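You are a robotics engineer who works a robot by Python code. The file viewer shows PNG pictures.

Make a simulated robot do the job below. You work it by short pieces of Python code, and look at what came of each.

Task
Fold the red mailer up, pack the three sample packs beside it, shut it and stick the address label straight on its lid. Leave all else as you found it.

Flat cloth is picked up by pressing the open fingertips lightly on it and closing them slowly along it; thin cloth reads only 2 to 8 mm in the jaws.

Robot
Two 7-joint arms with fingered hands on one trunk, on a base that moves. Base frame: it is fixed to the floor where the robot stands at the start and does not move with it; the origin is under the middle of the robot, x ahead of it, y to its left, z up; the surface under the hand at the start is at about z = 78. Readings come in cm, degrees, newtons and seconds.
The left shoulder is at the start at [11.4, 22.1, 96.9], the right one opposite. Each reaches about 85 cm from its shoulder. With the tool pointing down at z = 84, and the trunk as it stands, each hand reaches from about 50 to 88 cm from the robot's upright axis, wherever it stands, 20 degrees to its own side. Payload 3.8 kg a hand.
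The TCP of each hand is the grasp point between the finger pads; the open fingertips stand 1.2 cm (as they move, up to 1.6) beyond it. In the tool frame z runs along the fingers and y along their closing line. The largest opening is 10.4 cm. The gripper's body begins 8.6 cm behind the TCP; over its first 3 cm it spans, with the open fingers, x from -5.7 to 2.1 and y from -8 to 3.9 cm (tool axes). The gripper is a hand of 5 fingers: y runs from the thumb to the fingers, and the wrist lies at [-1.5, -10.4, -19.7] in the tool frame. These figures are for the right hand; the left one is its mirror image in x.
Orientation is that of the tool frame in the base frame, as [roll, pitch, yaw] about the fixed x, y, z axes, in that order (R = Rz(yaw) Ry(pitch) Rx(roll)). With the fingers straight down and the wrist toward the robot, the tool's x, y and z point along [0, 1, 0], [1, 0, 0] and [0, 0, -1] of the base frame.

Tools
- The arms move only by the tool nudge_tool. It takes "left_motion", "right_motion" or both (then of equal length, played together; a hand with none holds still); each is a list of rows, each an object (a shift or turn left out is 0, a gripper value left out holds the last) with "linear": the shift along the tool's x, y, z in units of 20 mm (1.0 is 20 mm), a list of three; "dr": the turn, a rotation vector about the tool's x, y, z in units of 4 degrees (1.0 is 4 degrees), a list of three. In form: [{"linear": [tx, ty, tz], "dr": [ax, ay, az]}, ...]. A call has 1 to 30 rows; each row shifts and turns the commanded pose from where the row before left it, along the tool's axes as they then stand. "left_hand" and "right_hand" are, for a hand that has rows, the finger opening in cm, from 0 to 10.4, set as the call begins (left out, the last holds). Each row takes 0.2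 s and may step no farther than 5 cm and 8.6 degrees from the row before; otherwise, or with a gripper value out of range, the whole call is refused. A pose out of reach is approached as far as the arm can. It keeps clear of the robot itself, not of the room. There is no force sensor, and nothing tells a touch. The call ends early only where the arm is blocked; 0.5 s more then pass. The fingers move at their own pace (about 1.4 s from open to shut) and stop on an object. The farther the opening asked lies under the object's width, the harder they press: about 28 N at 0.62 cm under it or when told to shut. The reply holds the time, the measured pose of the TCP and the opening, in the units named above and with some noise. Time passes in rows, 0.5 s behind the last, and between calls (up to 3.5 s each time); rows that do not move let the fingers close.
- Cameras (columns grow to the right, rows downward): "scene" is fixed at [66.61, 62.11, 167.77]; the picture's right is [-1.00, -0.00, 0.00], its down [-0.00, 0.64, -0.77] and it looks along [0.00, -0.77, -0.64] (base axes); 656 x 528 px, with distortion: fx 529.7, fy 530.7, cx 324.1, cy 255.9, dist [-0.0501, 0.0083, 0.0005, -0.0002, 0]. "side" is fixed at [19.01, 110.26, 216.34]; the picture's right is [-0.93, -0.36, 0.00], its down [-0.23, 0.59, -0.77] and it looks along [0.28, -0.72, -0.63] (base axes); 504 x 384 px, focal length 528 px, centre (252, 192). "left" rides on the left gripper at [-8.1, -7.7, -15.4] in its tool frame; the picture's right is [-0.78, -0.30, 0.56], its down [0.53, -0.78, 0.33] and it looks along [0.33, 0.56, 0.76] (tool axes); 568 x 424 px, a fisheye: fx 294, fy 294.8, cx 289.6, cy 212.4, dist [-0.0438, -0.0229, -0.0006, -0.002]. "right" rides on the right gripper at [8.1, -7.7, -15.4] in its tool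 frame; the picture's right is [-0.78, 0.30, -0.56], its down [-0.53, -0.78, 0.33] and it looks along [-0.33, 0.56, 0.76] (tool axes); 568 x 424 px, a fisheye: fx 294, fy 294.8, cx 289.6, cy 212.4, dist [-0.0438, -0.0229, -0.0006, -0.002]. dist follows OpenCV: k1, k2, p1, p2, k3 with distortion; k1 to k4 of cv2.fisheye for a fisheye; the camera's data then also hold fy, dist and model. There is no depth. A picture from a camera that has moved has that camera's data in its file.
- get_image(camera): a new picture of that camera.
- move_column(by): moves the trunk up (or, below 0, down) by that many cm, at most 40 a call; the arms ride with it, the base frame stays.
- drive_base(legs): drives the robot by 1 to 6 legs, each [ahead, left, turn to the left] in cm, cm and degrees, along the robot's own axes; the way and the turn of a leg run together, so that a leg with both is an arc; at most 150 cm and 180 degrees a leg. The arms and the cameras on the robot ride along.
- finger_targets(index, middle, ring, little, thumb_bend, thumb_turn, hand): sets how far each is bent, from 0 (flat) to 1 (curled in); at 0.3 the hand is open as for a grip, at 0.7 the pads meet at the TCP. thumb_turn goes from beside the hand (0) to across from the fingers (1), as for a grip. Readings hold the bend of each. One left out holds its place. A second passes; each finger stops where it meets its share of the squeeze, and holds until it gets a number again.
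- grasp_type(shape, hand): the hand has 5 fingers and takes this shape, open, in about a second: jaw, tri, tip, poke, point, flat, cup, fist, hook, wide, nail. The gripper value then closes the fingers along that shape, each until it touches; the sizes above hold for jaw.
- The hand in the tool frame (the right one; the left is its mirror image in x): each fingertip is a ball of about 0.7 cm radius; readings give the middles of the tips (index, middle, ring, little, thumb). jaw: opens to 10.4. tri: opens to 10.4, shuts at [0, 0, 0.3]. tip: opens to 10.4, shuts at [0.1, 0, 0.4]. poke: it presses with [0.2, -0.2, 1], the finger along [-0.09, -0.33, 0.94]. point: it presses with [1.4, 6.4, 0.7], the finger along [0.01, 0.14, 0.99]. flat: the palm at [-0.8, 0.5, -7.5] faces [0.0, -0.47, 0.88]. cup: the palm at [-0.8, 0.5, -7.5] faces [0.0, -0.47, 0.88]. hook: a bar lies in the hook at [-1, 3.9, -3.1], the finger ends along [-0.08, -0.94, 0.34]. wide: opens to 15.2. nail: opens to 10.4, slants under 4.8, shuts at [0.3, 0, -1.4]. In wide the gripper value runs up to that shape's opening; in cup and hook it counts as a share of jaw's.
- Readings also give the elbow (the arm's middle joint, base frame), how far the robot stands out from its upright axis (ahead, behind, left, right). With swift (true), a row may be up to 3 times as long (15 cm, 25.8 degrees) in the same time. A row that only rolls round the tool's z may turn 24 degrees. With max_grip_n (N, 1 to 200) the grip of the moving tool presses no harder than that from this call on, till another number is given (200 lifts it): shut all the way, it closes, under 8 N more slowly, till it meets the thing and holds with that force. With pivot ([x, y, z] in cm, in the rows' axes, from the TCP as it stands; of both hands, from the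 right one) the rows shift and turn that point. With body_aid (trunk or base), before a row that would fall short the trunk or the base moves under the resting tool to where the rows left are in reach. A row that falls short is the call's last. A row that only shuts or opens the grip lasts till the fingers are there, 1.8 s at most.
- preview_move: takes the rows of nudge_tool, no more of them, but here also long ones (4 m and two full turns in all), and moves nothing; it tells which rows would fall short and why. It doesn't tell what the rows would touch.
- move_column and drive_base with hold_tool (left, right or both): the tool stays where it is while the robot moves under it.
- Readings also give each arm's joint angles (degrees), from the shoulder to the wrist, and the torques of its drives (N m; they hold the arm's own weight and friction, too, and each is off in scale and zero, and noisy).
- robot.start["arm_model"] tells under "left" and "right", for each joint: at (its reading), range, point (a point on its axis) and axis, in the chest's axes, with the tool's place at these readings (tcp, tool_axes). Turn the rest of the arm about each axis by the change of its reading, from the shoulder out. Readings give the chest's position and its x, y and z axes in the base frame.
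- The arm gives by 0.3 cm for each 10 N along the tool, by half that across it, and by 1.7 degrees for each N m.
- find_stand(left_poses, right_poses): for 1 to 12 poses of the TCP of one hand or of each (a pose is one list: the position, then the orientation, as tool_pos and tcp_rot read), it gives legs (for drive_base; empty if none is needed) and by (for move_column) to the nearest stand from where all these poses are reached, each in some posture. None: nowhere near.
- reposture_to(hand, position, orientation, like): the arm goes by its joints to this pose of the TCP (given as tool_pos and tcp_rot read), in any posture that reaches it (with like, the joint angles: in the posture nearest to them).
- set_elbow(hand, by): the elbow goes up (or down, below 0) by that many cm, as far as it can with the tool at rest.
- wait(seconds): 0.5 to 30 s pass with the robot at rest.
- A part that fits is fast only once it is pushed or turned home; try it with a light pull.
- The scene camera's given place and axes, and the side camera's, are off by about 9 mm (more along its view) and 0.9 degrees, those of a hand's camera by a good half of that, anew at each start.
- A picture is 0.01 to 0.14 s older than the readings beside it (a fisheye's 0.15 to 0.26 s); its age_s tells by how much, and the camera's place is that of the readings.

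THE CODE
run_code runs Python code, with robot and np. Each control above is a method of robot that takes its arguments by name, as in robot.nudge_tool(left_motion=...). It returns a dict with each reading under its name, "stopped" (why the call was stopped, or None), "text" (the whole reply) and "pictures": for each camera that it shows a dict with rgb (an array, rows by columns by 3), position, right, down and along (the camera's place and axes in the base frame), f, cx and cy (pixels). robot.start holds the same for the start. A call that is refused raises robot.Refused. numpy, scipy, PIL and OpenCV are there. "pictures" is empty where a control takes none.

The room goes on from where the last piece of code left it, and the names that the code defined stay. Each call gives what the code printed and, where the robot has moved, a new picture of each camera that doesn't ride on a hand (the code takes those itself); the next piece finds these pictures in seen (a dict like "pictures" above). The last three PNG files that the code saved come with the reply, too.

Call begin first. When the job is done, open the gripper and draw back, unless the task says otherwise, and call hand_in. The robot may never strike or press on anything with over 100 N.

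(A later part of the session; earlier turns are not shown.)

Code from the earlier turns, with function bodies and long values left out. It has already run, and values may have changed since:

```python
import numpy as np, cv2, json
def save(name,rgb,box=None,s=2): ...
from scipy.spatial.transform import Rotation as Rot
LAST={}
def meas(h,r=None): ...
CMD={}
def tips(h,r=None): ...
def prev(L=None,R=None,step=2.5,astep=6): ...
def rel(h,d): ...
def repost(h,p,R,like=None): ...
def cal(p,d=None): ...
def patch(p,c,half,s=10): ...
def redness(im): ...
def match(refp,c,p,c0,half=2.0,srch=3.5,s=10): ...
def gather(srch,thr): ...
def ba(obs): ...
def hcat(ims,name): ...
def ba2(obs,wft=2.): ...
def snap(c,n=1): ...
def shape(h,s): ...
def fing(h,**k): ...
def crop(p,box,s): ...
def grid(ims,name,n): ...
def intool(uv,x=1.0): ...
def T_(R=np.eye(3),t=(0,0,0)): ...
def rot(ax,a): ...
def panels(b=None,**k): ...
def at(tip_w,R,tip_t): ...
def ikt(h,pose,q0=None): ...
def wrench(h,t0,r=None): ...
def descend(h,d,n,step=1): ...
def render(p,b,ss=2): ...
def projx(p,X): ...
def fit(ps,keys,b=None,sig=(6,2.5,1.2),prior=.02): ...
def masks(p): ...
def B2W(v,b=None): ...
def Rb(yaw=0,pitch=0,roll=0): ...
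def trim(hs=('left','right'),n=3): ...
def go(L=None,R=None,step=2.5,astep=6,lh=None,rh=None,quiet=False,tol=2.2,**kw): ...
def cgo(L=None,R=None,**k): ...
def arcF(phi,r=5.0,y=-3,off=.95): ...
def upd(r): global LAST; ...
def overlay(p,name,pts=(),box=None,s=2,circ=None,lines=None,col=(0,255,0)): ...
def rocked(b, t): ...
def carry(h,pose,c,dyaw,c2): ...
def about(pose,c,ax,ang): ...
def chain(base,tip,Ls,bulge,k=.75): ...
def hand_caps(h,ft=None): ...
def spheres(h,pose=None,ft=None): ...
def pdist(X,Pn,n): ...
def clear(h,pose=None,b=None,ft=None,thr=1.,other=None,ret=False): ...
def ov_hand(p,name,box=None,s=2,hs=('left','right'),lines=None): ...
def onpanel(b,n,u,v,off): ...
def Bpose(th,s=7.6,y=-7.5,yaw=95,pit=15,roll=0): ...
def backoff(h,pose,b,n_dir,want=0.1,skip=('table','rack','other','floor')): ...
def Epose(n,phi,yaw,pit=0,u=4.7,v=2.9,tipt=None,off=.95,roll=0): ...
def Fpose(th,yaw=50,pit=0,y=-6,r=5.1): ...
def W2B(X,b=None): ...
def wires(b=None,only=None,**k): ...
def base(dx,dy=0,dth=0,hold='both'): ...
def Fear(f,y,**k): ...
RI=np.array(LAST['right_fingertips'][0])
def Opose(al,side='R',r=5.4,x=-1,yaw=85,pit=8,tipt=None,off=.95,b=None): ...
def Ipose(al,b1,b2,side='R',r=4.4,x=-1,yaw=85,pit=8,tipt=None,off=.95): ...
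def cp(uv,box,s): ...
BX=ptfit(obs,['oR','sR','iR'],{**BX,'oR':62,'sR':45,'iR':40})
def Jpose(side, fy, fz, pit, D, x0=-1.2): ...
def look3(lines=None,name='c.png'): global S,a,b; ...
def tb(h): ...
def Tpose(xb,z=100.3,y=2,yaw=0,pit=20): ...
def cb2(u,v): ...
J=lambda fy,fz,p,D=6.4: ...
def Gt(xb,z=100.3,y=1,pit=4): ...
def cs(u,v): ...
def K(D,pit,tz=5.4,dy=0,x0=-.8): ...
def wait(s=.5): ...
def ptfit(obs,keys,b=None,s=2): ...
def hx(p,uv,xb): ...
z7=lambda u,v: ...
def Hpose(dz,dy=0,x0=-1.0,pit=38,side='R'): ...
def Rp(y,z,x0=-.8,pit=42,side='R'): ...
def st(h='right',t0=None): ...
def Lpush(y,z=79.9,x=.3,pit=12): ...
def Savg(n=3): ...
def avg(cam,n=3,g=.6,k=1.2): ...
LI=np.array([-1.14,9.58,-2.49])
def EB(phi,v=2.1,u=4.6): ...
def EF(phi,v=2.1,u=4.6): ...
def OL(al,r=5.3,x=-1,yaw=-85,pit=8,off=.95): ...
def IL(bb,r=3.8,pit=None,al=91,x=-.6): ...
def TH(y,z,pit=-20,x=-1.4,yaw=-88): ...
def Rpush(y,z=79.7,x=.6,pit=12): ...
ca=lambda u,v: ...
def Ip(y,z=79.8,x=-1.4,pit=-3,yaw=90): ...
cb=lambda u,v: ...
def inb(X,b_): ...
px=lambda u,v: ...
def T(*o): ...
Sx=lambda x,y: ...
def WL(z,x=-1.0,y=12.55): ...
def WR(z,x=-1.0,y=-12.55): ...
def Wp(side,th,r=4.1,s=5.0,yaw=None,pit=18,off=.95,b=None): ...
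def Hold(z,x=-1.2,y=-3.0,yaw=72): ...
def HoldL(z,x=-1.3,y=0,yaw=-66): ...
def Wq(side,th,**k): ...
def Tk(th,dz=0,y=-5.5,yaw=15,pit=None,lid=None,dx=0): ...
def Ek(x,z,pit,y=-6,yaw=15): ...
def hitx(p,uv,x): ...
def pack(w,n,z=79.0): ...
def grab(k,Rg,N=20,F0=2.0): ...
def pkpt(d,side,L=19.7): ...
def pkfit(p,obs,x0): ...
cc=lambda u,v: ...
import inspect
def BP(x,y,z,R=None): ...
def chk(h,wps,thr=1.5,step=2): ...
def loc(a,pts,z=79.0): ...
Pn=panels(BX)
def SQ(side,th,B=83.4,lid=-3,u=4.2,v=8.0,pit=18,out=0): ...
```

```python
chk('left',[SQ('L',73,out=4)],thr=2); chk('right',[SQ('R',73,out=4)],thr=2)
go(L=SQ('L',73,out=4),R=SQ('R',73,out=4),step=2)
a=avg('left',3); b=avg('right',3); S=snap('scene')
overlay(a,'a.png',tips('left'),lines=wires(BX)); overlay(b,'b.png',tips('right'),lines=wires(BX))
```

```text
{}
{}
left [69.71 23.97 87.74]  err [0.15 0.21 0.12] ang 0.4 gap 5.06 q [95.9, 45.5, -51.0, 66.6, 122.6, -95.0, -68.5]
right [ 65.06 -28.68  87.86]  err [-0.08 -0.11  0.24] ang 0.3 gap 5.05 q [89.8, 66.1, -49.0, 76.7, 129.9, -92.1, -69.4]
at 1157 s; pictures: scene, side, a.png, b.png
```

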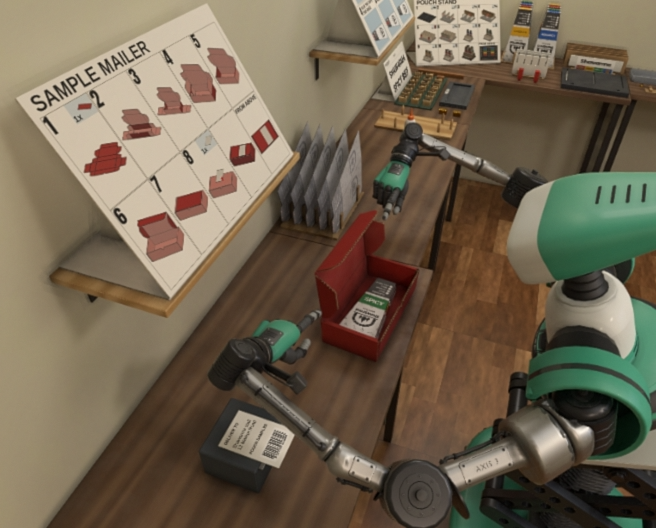

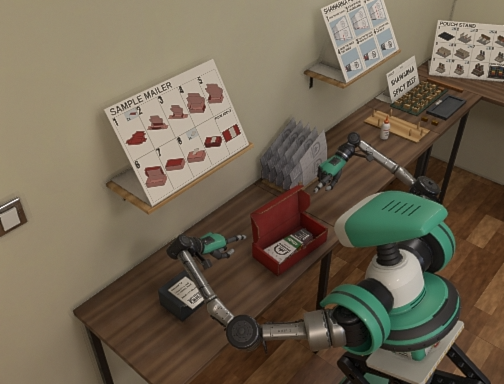

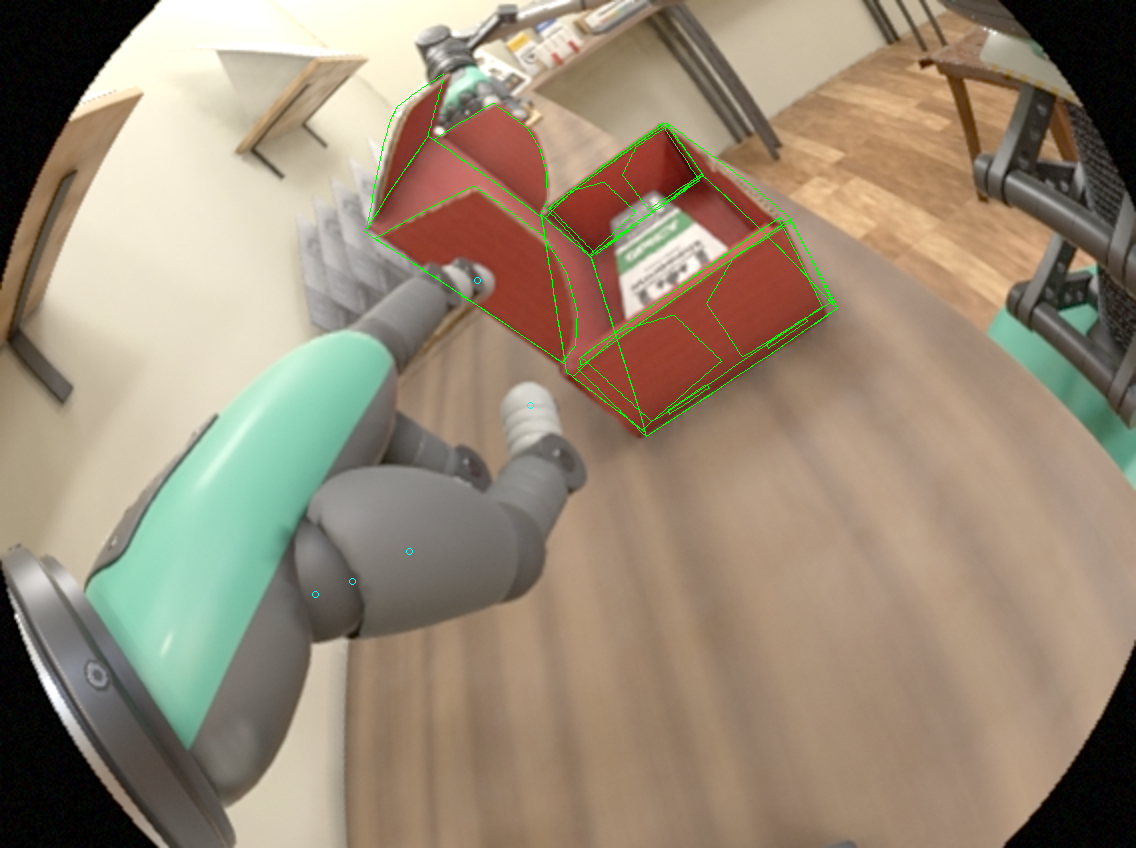

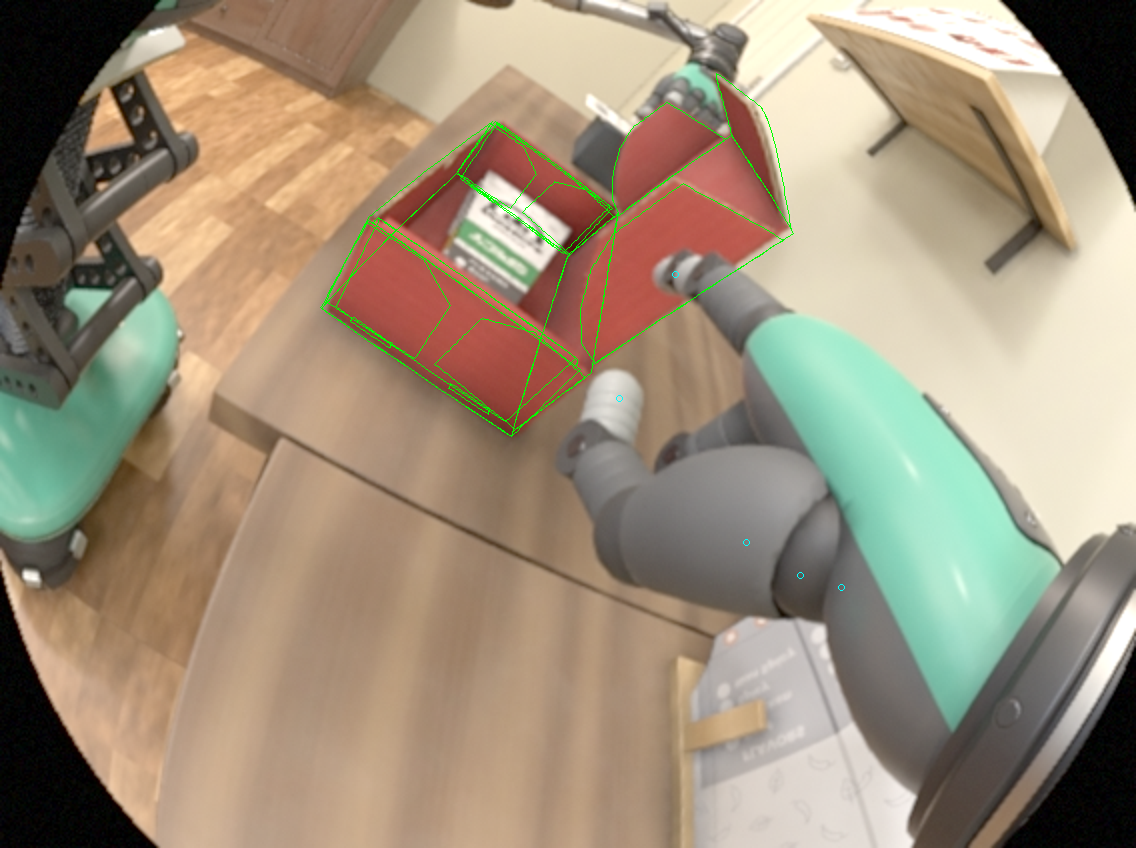

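```python
LI=list(LAST['left_fingertips'][0]); RI=list(LAST['right_fingertips'][0])
go(L=SQ('L',73,out=.8),R=SQ('R',73,out=.8),step=1,quiet=True); wait(.5)
TL=np.array(LAST['left_joint torques']); TR=np.array(LAST['right_joint torques'])
def st2():
    for h,t in (('left',TL),('right',TR)):
        print(h,'tip',tb(h)[0].round(2),'err',(meas(h)[0]-CMD[h][0]).round(2),'F',wrench(h,t).round(1),'ft',np.array(LAST[h+'_fingertips'][0]).round(2))
go(L=[SQ('L',t) for t in (75,85,98)],R=[SQ('R',t) for t in (75,85,98)],step=.4,quiet=True); st2()
def lookb(**k):
    global a,b,S
    a=avg('left',2); b=avg('right',2); S=snap('scene')
    overlay(a,'a.png',tips('left'),lines=wires(BX,**k)); overlay(b,'b.png',tips('right'),lines=wires(BX,**k))
lookb(wL=98,wR=98)
```

```text
left tip [ 4.48 12.18 93.21] err [0.01 0.18 0.01] F [ 0.8  0.3 -0. ] ft [-1.08  9.73 -2.53]
right tip [  4.24 -12.14  93.21] err [-0.11 -0.08  0.11] F [-0.3 -1.5 -0.2] ft [ 1.27  9.71 -2.53]
at 1161 s; pictures: scene, side, a.png, b.png
```

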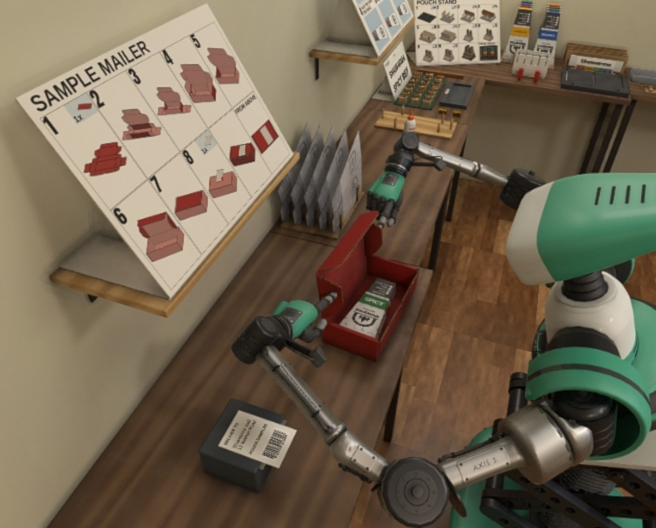

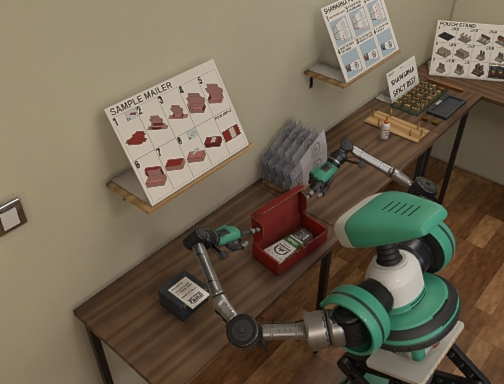

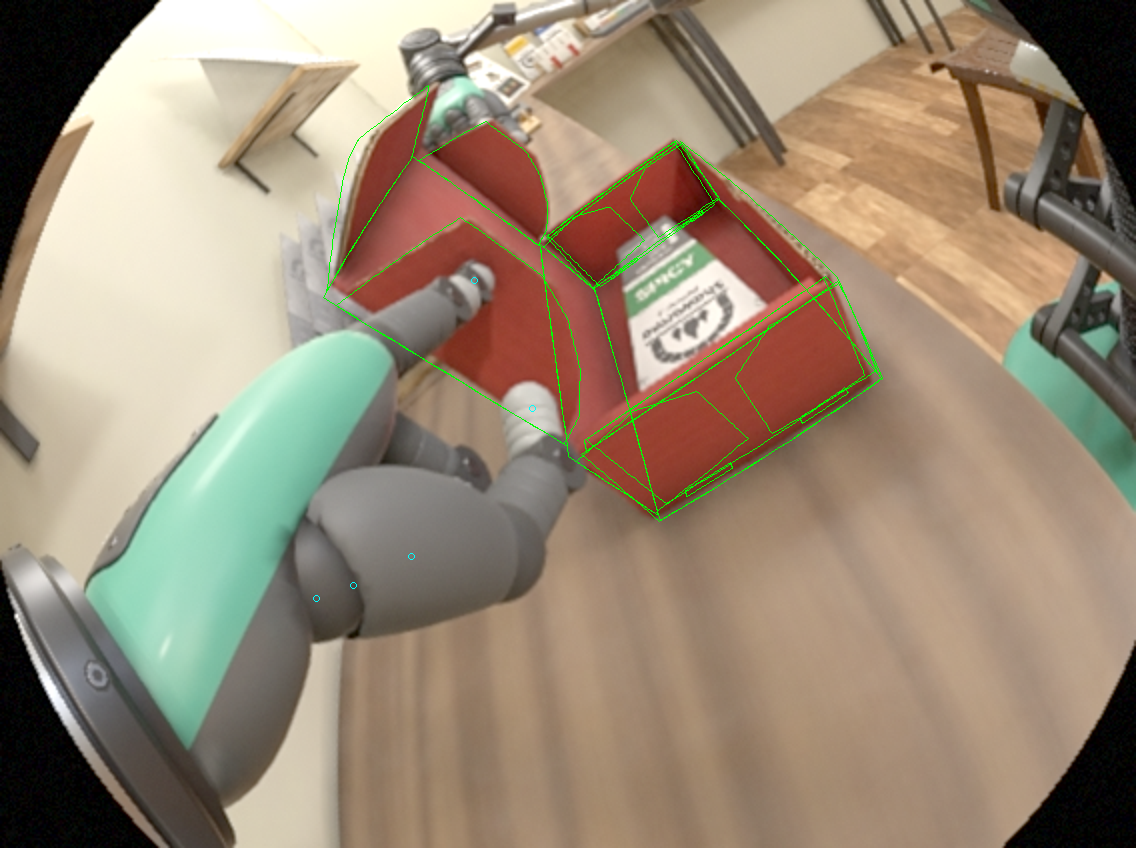

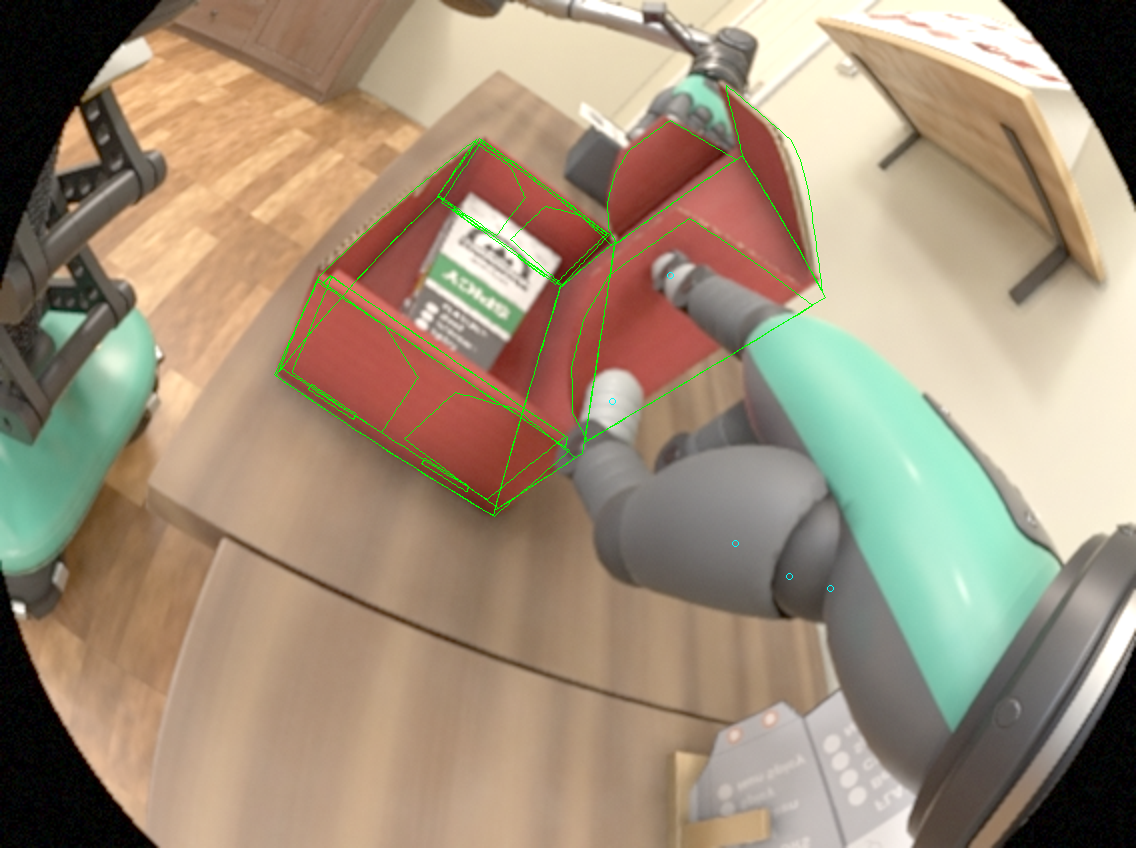

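```python
def path(ths,**k):
    out={'L':[],'R':[]}
    for th in ths:   # th: absolute lid angle from horizontal (front)
        d=99.6-th; B=min(89.5,83.4+.4*d); lid=180-th-B
        for s in 'LR': out[s].append(SQ(s,k.get('w',99),B,lid))
    return out,B,lid
P,B_,l_=path([96,92,88,84,81]); print(B_,l_)
go(L=P['L'],R=P['R'],step=.4,quiet=True); st2(); lookb(wL=99,wR=99,B=B_,lid=l_)
```

```text
89.5 9.5
left tip [ 1.17 11.91 91.97] err [0.02 0.07 0.03] F [-0.9 -0.5  1.2] ft [-1.14  9.84 -2.58]
right tip [  0.97 -12.06  91.83] err [-0.16 -0.07  0.19] F [-0.7  2.   0.7] ft [ 1.21  9.67 -2.44]
at 1163 s; pictures: scene, side, a.png, b.png
```

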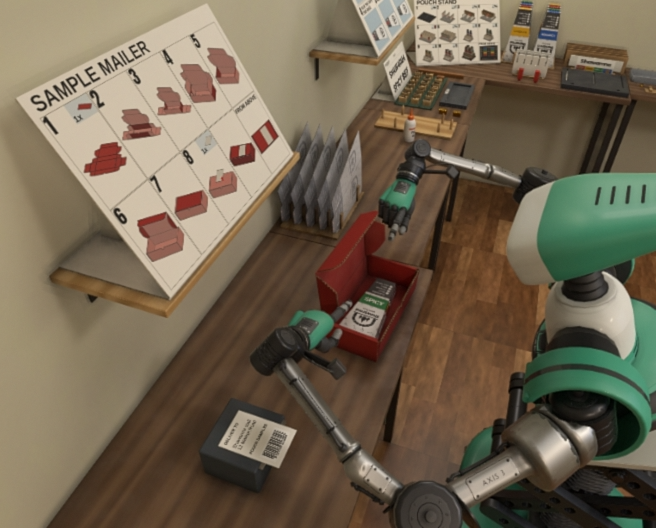

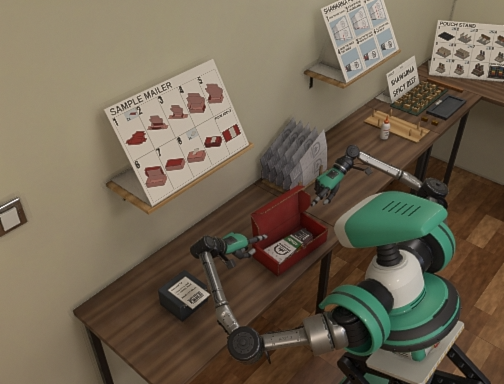

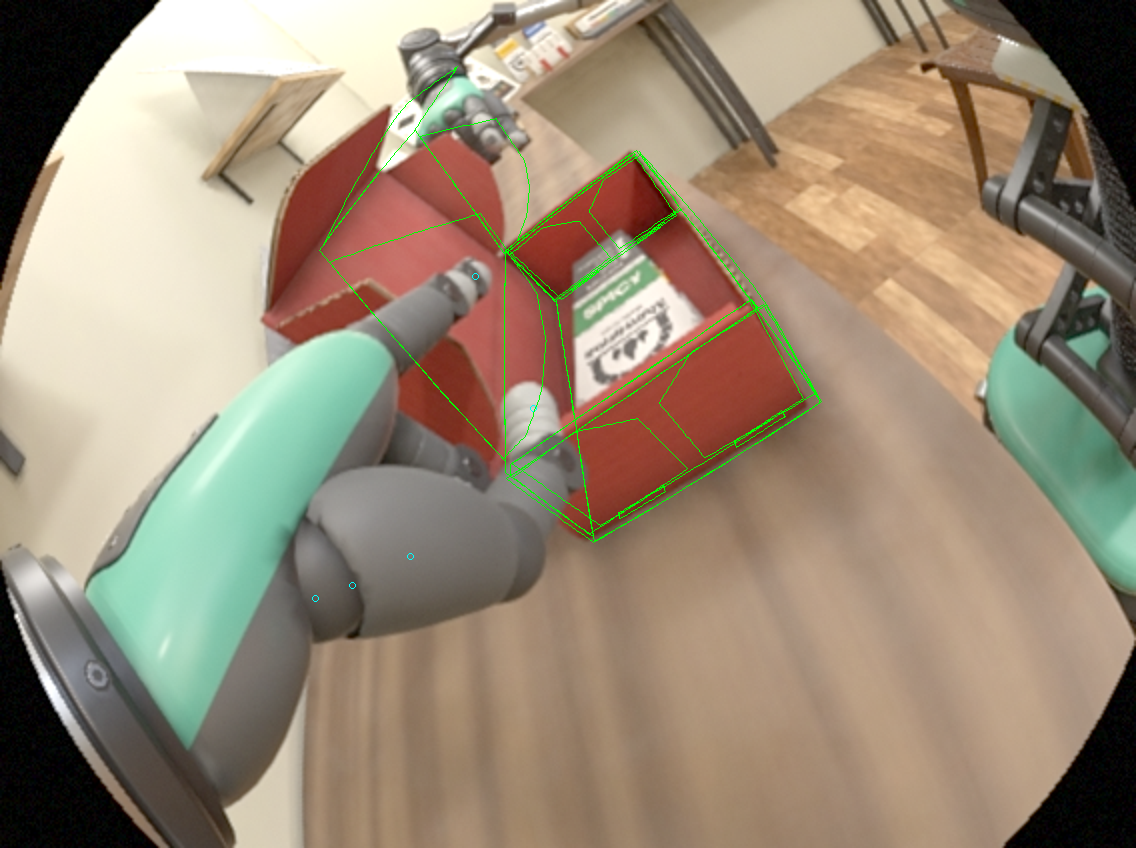

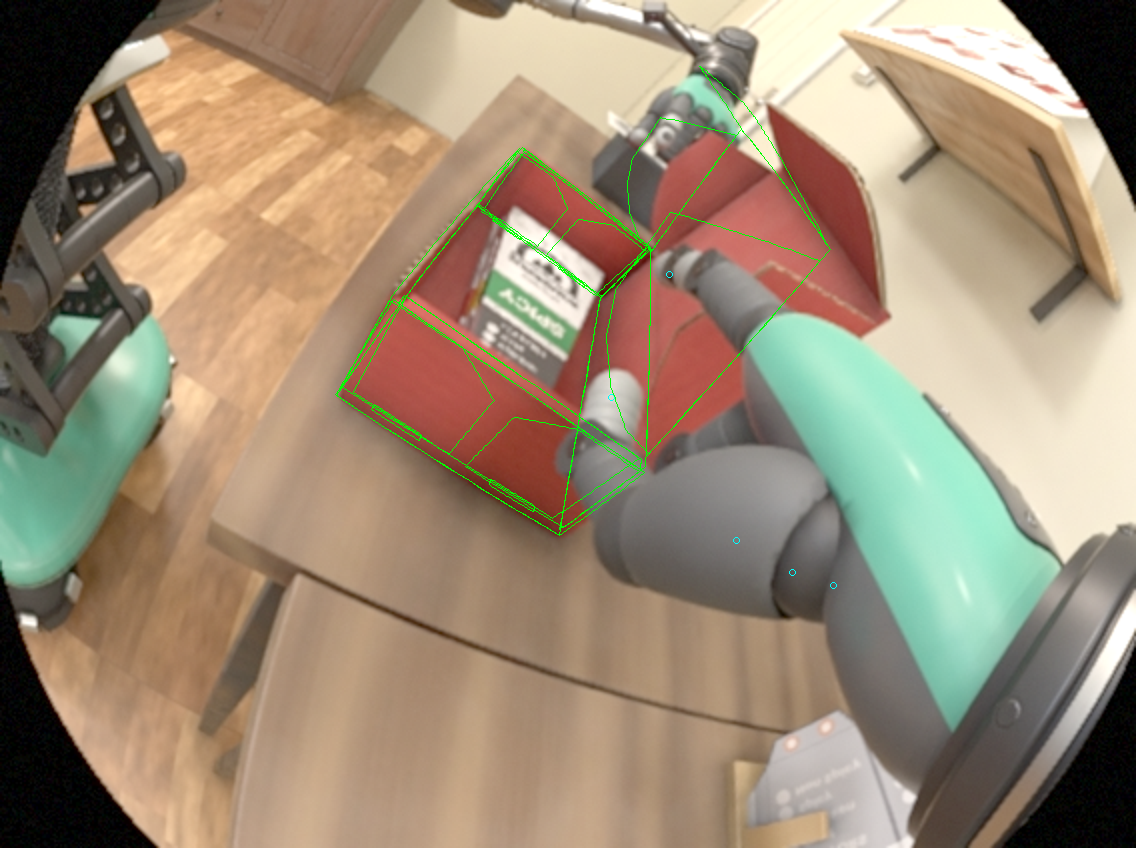

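```python
ey=rot('z',BX['yaw'])@np.array([0,1.,0])
go(L=rel('left',ey*9+[0,0,2]),R=rel('right',-ey*9+[0,0,2]),step=2,quiet=True)
for h in ('left','right'):
    shape(h,'tip')
go(L=CMD['left'],R=CMD['right'],lh=5.5,rh=5.5,quiet=True); wait(.8)
for h in ('left','right'): print(h,np.array(LAST[h+'_fingertips']).round(2).tolist(),LAST[h+'_bend'])
lookb()
```

```text
left [[0.02, 3.39, 0.4], [0.89, -0.4, -4.64], [2.54, -0.69, -5.44], [3.74, -0.74, -6.06], [0.04, -3.6, 0.29]] [0.48, 0.93, 0.95, 0.96, 0.48, 1.0]
right [[-0.03, 3.33, 0.41], [-0.87, -0.44, -4.67], [-2.49, -0.75, -5.43], [-3.62, -0.84, -6.06], [-0.01, -3.47, 0.3]] [0.49, 0.93, 0.95, 0.96, 0.51, 1.0]
at 1169 s; pictures: scene, side, a.png, b.png
```

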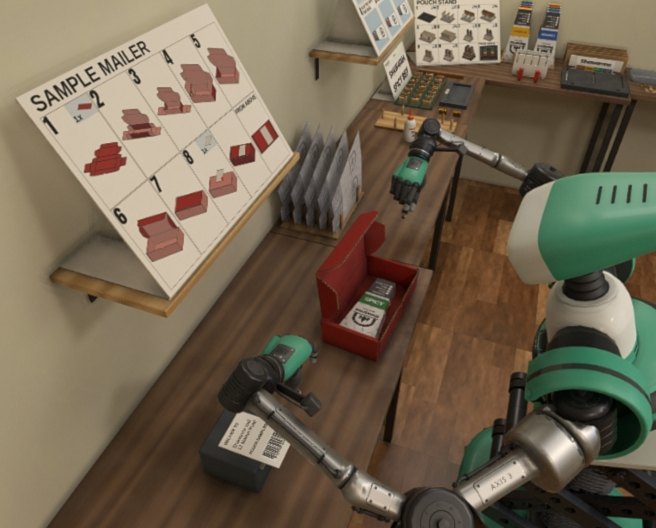

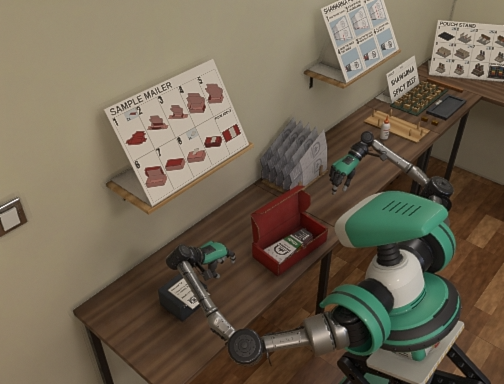

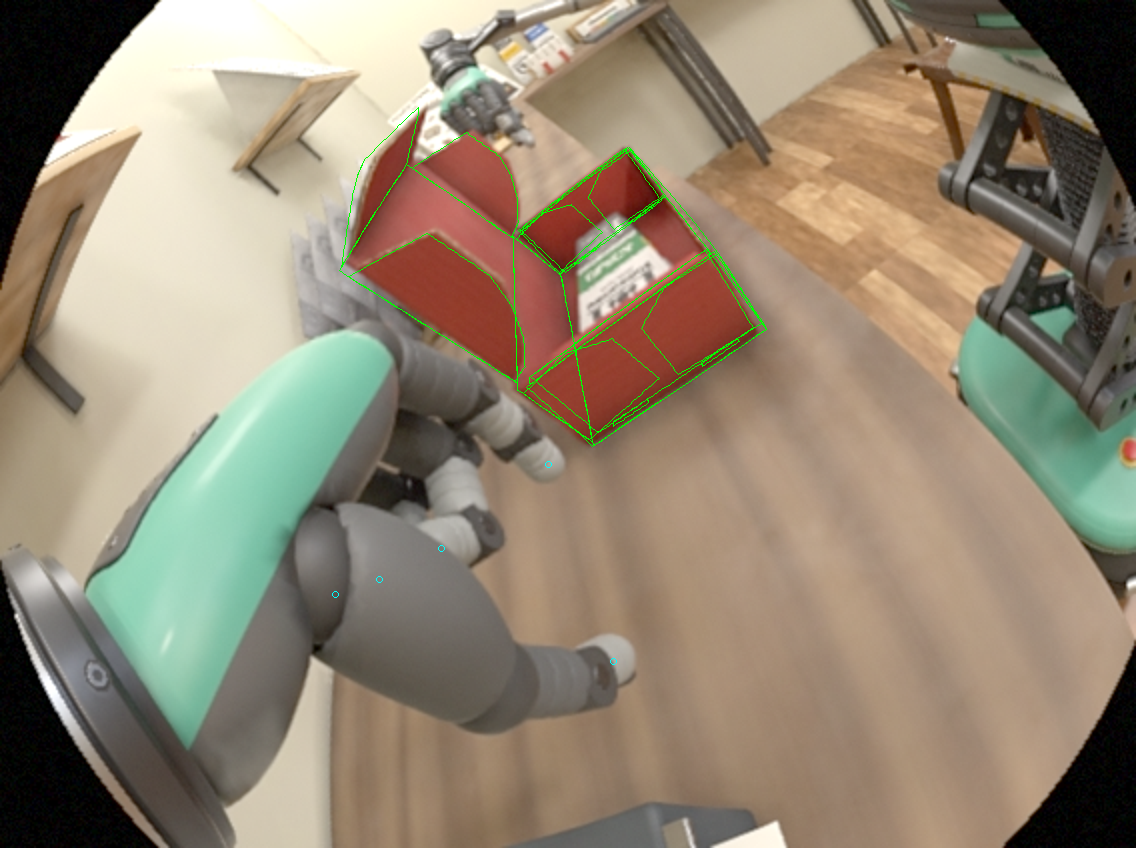

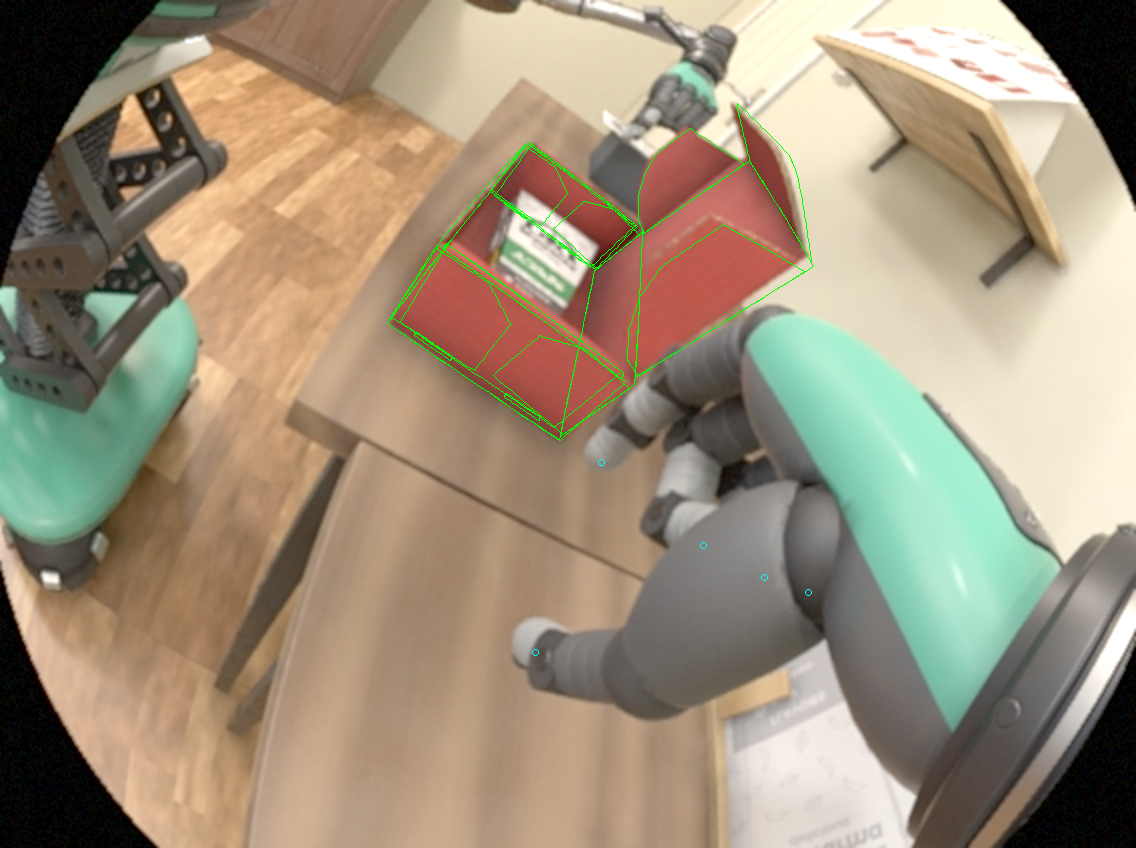

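```python
a=avg('left',4); b=avg('right',4)
save('a.png',a['rgb'],(150,40,400,230),5); save('b.png',b['rgb'],(180,40,430,230),5)
```

```text
at 1169 s; pictures: a.png, b.png
```

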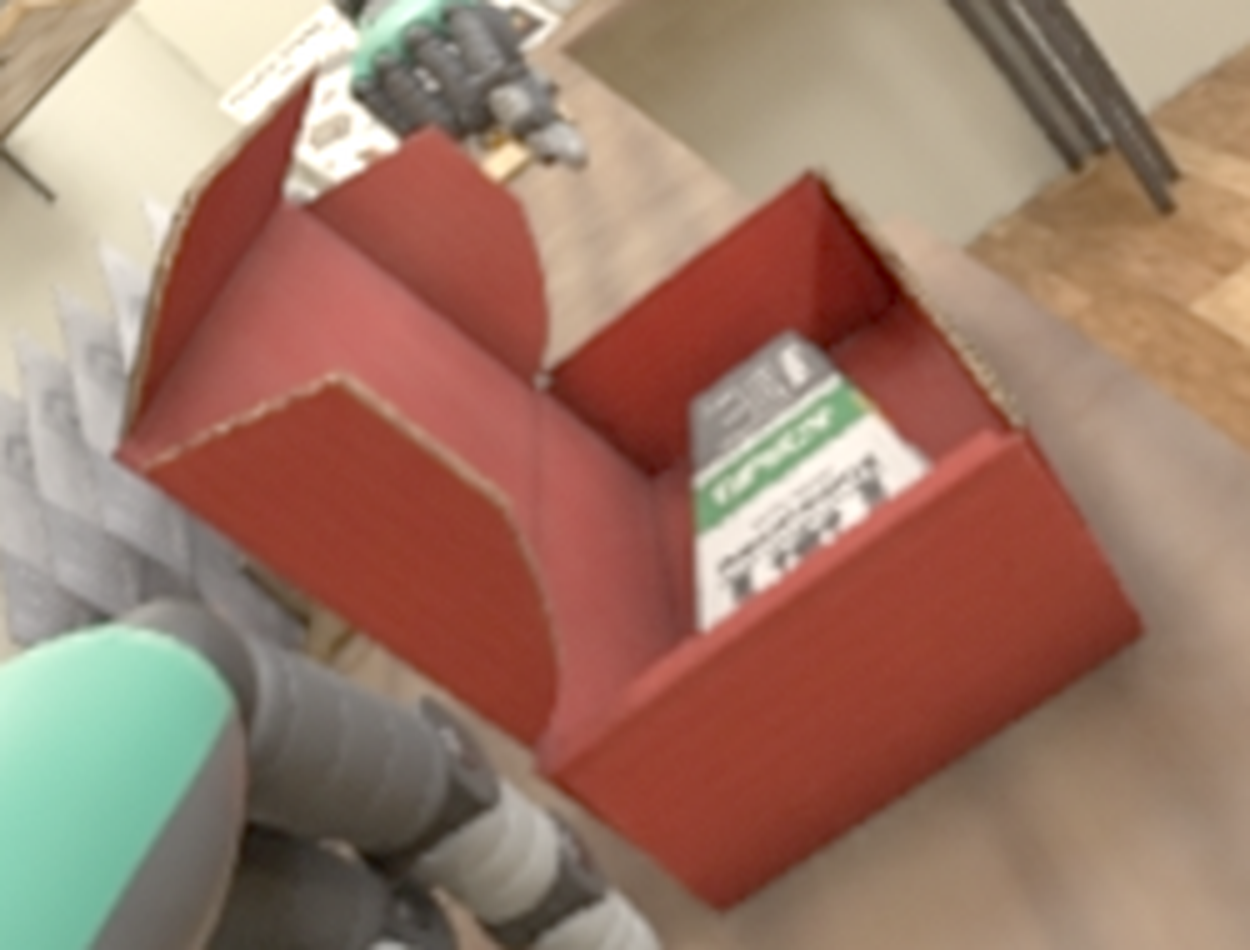

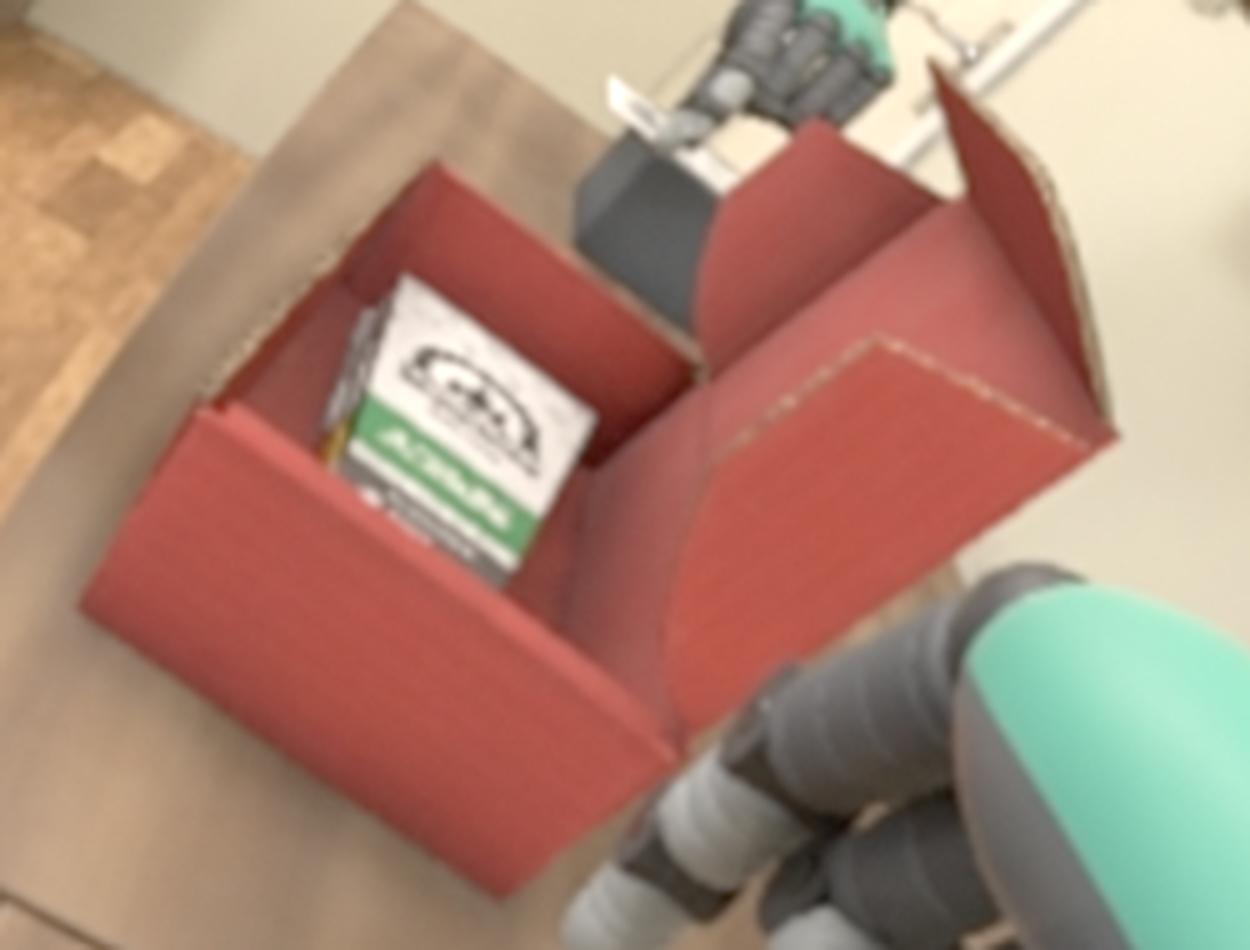

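```python
def z2(u,v,box,s=5): return ((box[0]+u/s)*2,(box[1]+v/s)*2)
A=lambda u,v:z2(u,v,(150,40)); Bq=lambda u,v:z2(u,v,(180,40))
obs=[(a,A(122,455),'lid',('v',2)),(a,A(337,378),'wL',('v',5)),(a,A(503,503),'wL',('v',4)),(a,A(432,128),'wR',('v',5)),(a,A(283,198),'lid',('v',1)),
     (a,A(1142,630),'oL',('p',0,0,0)) if False else (a,A(1140,630),'floor',('v',3)),(a,A(722,908),'floor',('v',2)),(a,A(313,70),'tuck',('v',3)),
     (b,Bq(1116,437),'lid',('v',1)),(b,Bq(878,340),'wR',('v',5)),(b,Bq(718,456),'wR',('v',4)),(b,Bq(815,120),'wL',('v',5)),(b,Bq(968,197),'lid',('v',2)),
     (b,Bq(82,607),'floor',('v',0)),(b,Bq(502,897),'floor',('v',1)),(b,Bq(932,60),'tuck',('v',4))]
b2=ptfit(obs,['x','y','yaw','lid','wL','wR','tuck'])
```

```text
{'x': 61.6, 'y': -1.97, 'yaw': -5.33, 'lid': 0.97, 'wL': 71.46, 'wR': 80.56, 'tuck': 64.3} [-2.2  0.2  0.8  0.6 -2.8 -1.2  0.6 -0.5 -0.7 -0.4  2.7  0.5  0.1  2.2  0.6 -3.2  0.7  1.2 -1.3  0.2  1.8 -0.  -0.3  0.2 -0.4 -1.  -1.7  1.   0.   1.8 -0.6
 -2.3]
at 1169 s; pictures: none, as the robot has not moved
```

```python
BX.update(b2); ey=rot('z',BX['yaw'])@np.array([0,1.,0]); ex=rot('z',BX['yaw'])@np.array([1.,0,0])
FT={h:np.array(LAST[h+'_fingertips']) for h in ('left','right')}
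def state(th,w=100,tk=None):
    th0=180-BX['B']-BX['lid']; d=th0-th; B=min(89.5,BX['B']+.4*max(d,0))
    return {**BX,'B':B,'lid':180-th-B,'wL':w,'wR':w,'tuck':BX['tuck']+min(6,max(d,0)*.25) if tk is None else tk}
def CG(side,b,d=1.5,u=3.4,v=8.8,lift=0,out=0,tilt=0):
    sg=1 if side=='L' else -1; h='left' if side=='L' else 'right'; it,tt=FT[h][0],FT[h][4]; Ld=np.linalg.norm(it-tt)
    Tw=onpanel(b,'w'+side,u,-sg*v,-.92)
    I0=onpanel(b,'tuck',d,0,-.92-lift); q=I0-Tw; q-=ey*(q@ey); lat=np.sqrt(Ld**2-q@q); Iw=Tw+q-sg*ey*lat
    wr=np.array([sg*1.5,-10.4,-19.7])-(it+tt)/2
    tgt=sg*ey+np.array([0,0,np.tan(np.radians(tilt))])
    R=Rot.align_vectors([(Iw-Tw)/Ld,tgt/np.linalg.norm(tgt)],[(it-tt)/Ld,wr/np.linalg.norm(wr)],weights=[np.inf,1])[0].as_matrix()
    return (Tw-R@tt+sg*ey*out,R)
th0=180-BX['B']-BX['lid']; print(th0)
for s,h in (('L','left'),('R','right')):
    for th in (th0,80,65,50):
        b_=state(th); p=CG(s,b_); X=p[0]+FT[h]@p[1].T
        print(s,round(th),'idx',W2B(X[0]).round(1),'th',W2B(X[4]).round(1),'wrist',(p[0]+p[1]@[1.5*(1 if s=='L' else -1),-10.4,-19.7]).round(1),clear(h,p,b_,thr=1.))
seq=lambda s:[CG(s,state(th0),lift=.6,out=7),CG(s,state(th0),lift=.6),CG(s,state(80)),CG(s,state(65)),CG(s,state(50))]
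r=prev(L=seq('L'),R=seq('R'),step=3,astep=8)
```

```text
95.62
L 96 idx [ 7.6  8.2 98.4] th [ 4.6 12.1 93.5] wrist [72.  29.8 98.1] {'lid': (0.1, 'mid2'), 'tuck': (0.0, 'idx3'), 'wL': (-0.0, 'th3')}
L 80 idx [ 3.1  8.  98. ] th [ 1.6 12.1 92.5] wrist [67.8 30.  98.2] {'lid': (0.1, 'mid2'), 'tuck': (0.0, 'mid2'), 'wL': (-0.0, 'th3')}
L 65 idx [-0.3  7.9 96.6] th [-0.3 12.1 91. ] wrist [64.3 30.3 97.1] {'lid': (0.1, 'mid2'), 'tuck': (-0.0, 'mid2'), 'wL': (-0.0, 'th3')}
L 50 idx [-3.2  7.9 94.4] th [-1.8 12.1 89. ] wrist [61.3 30.6 94.9] {'lid': (0.1, 'mid2'), 'tuck': (-0.0, 'mid2'), 'wL': (-0.0, 'th3')}
R 96 idx [ 7.6 -8.5 98.4] th [  4.6 -12.1  93.5] wrist [ 65.4 -35.3  97.3] {'lid': (0.3, 'mid2'), 'tuck': (0.0, 'idx3'), 'wR': (-0.0, 'th3')}
R 80 idx [ 3.1 -8.4 98. ] th [  1.6 -12.1  92.5] wrist [ 61.5 -34.8  97.3] {'lid': (0.3, 'mid2'), 'tuck': (0.0, 'idx3'), 'wR': (-0.0, 'th3')}
R 65 idx [-0.3 -8.3 96.6] th [ -0.3 -12.1  91. ] wrist [ 58.3 -34.5  96.2] {'lid': (0.2, 'mid2'), 'tuck': (0.0, 'idx3'), 'wR': (-0.0, 'th3')}
R 50 idx [-3.2 -8.3 94.4] th [ -1.8 -12.1  89. ] wrist [ 55.5 -34.2  94.1] {'lid': (0.2, 'mid2'), 'tuck': (0.0, 'idx3'), 'wR': (-0.0, 'th3')}
every row is in reach
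left fingertips at the last pose, as now bent (base frame): [[57.6, -14.8, 94.4], [60.9, -9.2, 94.5], [62.6, -9.0, 95.1], [63.8, -8.9, 95.7], [60.7, -11.6, 89.0]]
right fingertips at the last pose, as now bent (base frame): [[50.3, -29.4, 94.6], [48.0, -35.4, 94.4], [48.9, -36.9, 95.1], [49.5, -37.9, 95.6], [49.9, -33.6, 89.1]]
at 1169 s; pictures: scene, side
```

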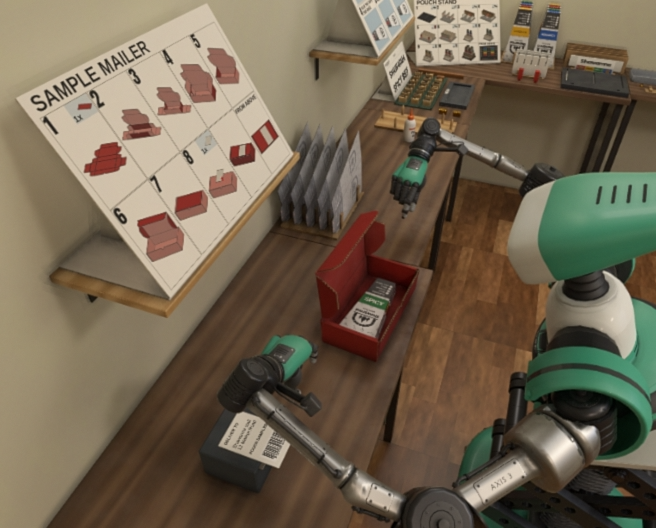

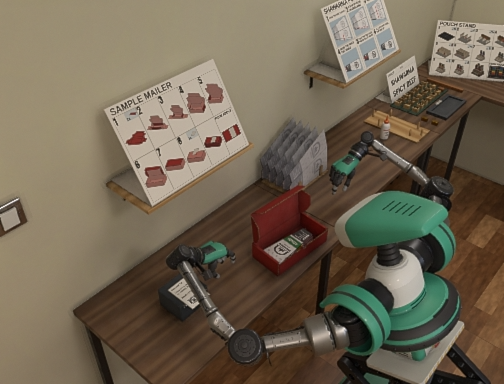

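```python
for h in ('left','right'): fing(h,middle=.2,ring=.2,little=.2)
wait(.8)
FT={h:np.array(LAST[h+'_fingertips']) for h in ('left','right')}; print(FT)
for th in (th0,70,50):
    b_=state(th); pl,pr=CG('L',b_),CG('R',b_)
    for s,h,p,o in (('L','left',pl,pr),('R','right',pr,pl)):
        X=p[0]+FT[h]@p[1].T
        print(s,round(th),W2B(X).round(1).tolist(),clear(h,p,b_,thr=1.,other=(o,None)))
chk('left',seq('L')[:2],thr=.5); chk('right',seq('R')[:2],thr=.5)
```

```text
{'left': array([[ 0.05,  3.51,  0.41],
       [ 1.19,  6.35,  0.11],
       [ 2.78,  5.34, -0.41],
       [ 4.11,  3.98, -1.88],
       [ 0.04, -3.6 ,  0.29]]), 'right': array([[ 0.05,  3.47,  0.43],
       [-1.08,  4.2 , -0.63],
       [-2.84,  3.41, -1.22],
       [-3.97,  2.5 , -2.46],
       [-0.01, -3.47,  0.3 ]])}
Traceback (most recent call last):
  File "code258", line 8, in <module>
    print(s,round(th),W2B(X).round(1).tolist(),clear(h,p,b_,thr=1.,other=(o,None)))
                      ~~~^^^
  File "code63", line 3, in W2B
    b=b or BX; return rot('z',-b['yaw'])@(np.asarray(X)-[b['x'],b['y'],0])
                      ~~~~~~~~~~~~~~~~~~^^~~~~~~~~~~~~~~~~~~~~~~~~~~~~~~~~
ValueError: matmul: Input operand 1 has a mismatch in its core dimension 0, with gufunc signature (n?,k),(k,m?)->(n?,m?) (size 5 is different from 3)
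at 1172 s; pictures: scene, side
```

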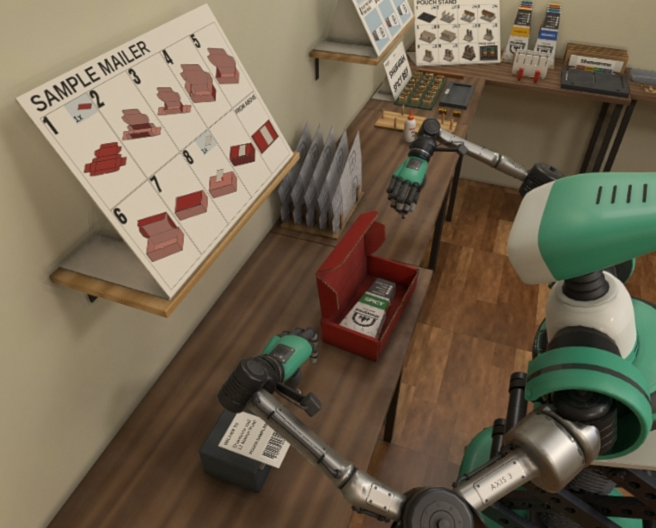

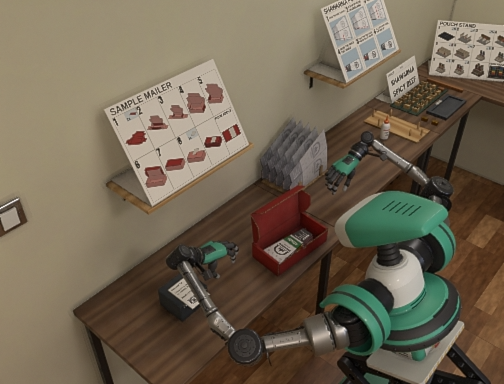

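```python
wait(2.5)
FT={h:np.array(LAST[h+'_fingertips']) for h in ('left','right')}; print(FT)
for th in (th0,70,50):
    b_=state(th); pl,pr=CG('L',b_),CG('R',b_)
    for s,h,p,o in (('L','left',pl,pr),('R','right',pr,pl)):
        X=p[0]+FT[h]@p[1].T
        print(s,round(th),[W2B(x).round(1).tolist() for x in X],clear(h,p,b_,thr=1.,other=(o,None)))
chk('left',seq('L')[:1],thr=1.5); chk('right',seq('R')[:1],thr=1.5)
```

```text
{'left': array([[ 0.05,  3.51,  0.41],
       [ 1.11,  7.52,  0.07],
       [ 2.88,  7.36, -0.5 ],
       [ 4.72,  6.32, -2.38],
       [ 0.04, -3.6 ,  0.29]]), 'right': array([[-0.02,  3.51,  0.41],
       [-1.08,  7.61, -0.05],
       [-2.89,  7.33, -0.5 ],
       [-4.38,  5.74, -1.97],
       [-0.01, -3.47,  0.3 ]])}
L 96 [[7.6, 8.0, 98.4], [10.4, 6.0, 100.9], [12.0, 6.7, 100.2], [13.6, 8.9, 99.6], [4.6, 12.1, 93.5]] {'lid': (0.9, 'idx3'), 'tuck': (0.0, 'idx3'), 'wL': (-0.0, 'th3')}
R 96 [[7.6, -8.2, 98.4], [10.5, -6.4, 101.1], [12.0, -7.0, 100.2], [13.0, -9.2, 99.1], [4.6, -12.1, 93.5]] {'lid': (0.9, 'idx3'), 'tuck': (0.0, 'idx3'), 'wR': (-0.0, 'th3')}
L 70 [[0.8, 7.8, 97.1], [2.1, 5.7, 100.5], [3.9, 6.3, 100.6], [5.6, 8.6, 100.8], [0.2, 12.1, 91.5]] {'lid': (0.9, 'idx3'), 'tuck': (0.0, 'idx3'), 'wL': (-0.0, 'th3')}
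R 70 [[0.8, -8.0, 97.1], [2.1, -6.0, 100.7], [3.9, -6.7, 100.6], [5.2, -8.9, 100.1], [0.2, -12.1, 91.5]] {'lid': (0.9, 'idx3'), 'tuck': (0.0, 'idx3'), 'wR': (-0.0, 'th3')}
L 50 [[-3.2, 7.8, 94.4], [-3.1, 5.7, 98.0], [-1.5, 6.3, 98.7], [0.1, 8.6, 99.5], [-1.8, 12.1, 89.0]] {'lid': (0.9, 'idx3'), 'tuck': (0.0, 'idx3'), 'wL': (-0.0, 'th3')}
R 50 [[-3.2, -8.0, 94.4], [-3.1, -6.0, 98.2], [-1.5, -6.7, 98.7], [-0.0, -8.9, 98.7], [-1.8, -12.1, 89.0]] {'lid': (0.9, 'idx3'), 'tuck': (0.0, 'idx3'), 'wR': (-0.0, 'th3')}
{}
{}
at 1175 s; pictures: scene, side
```

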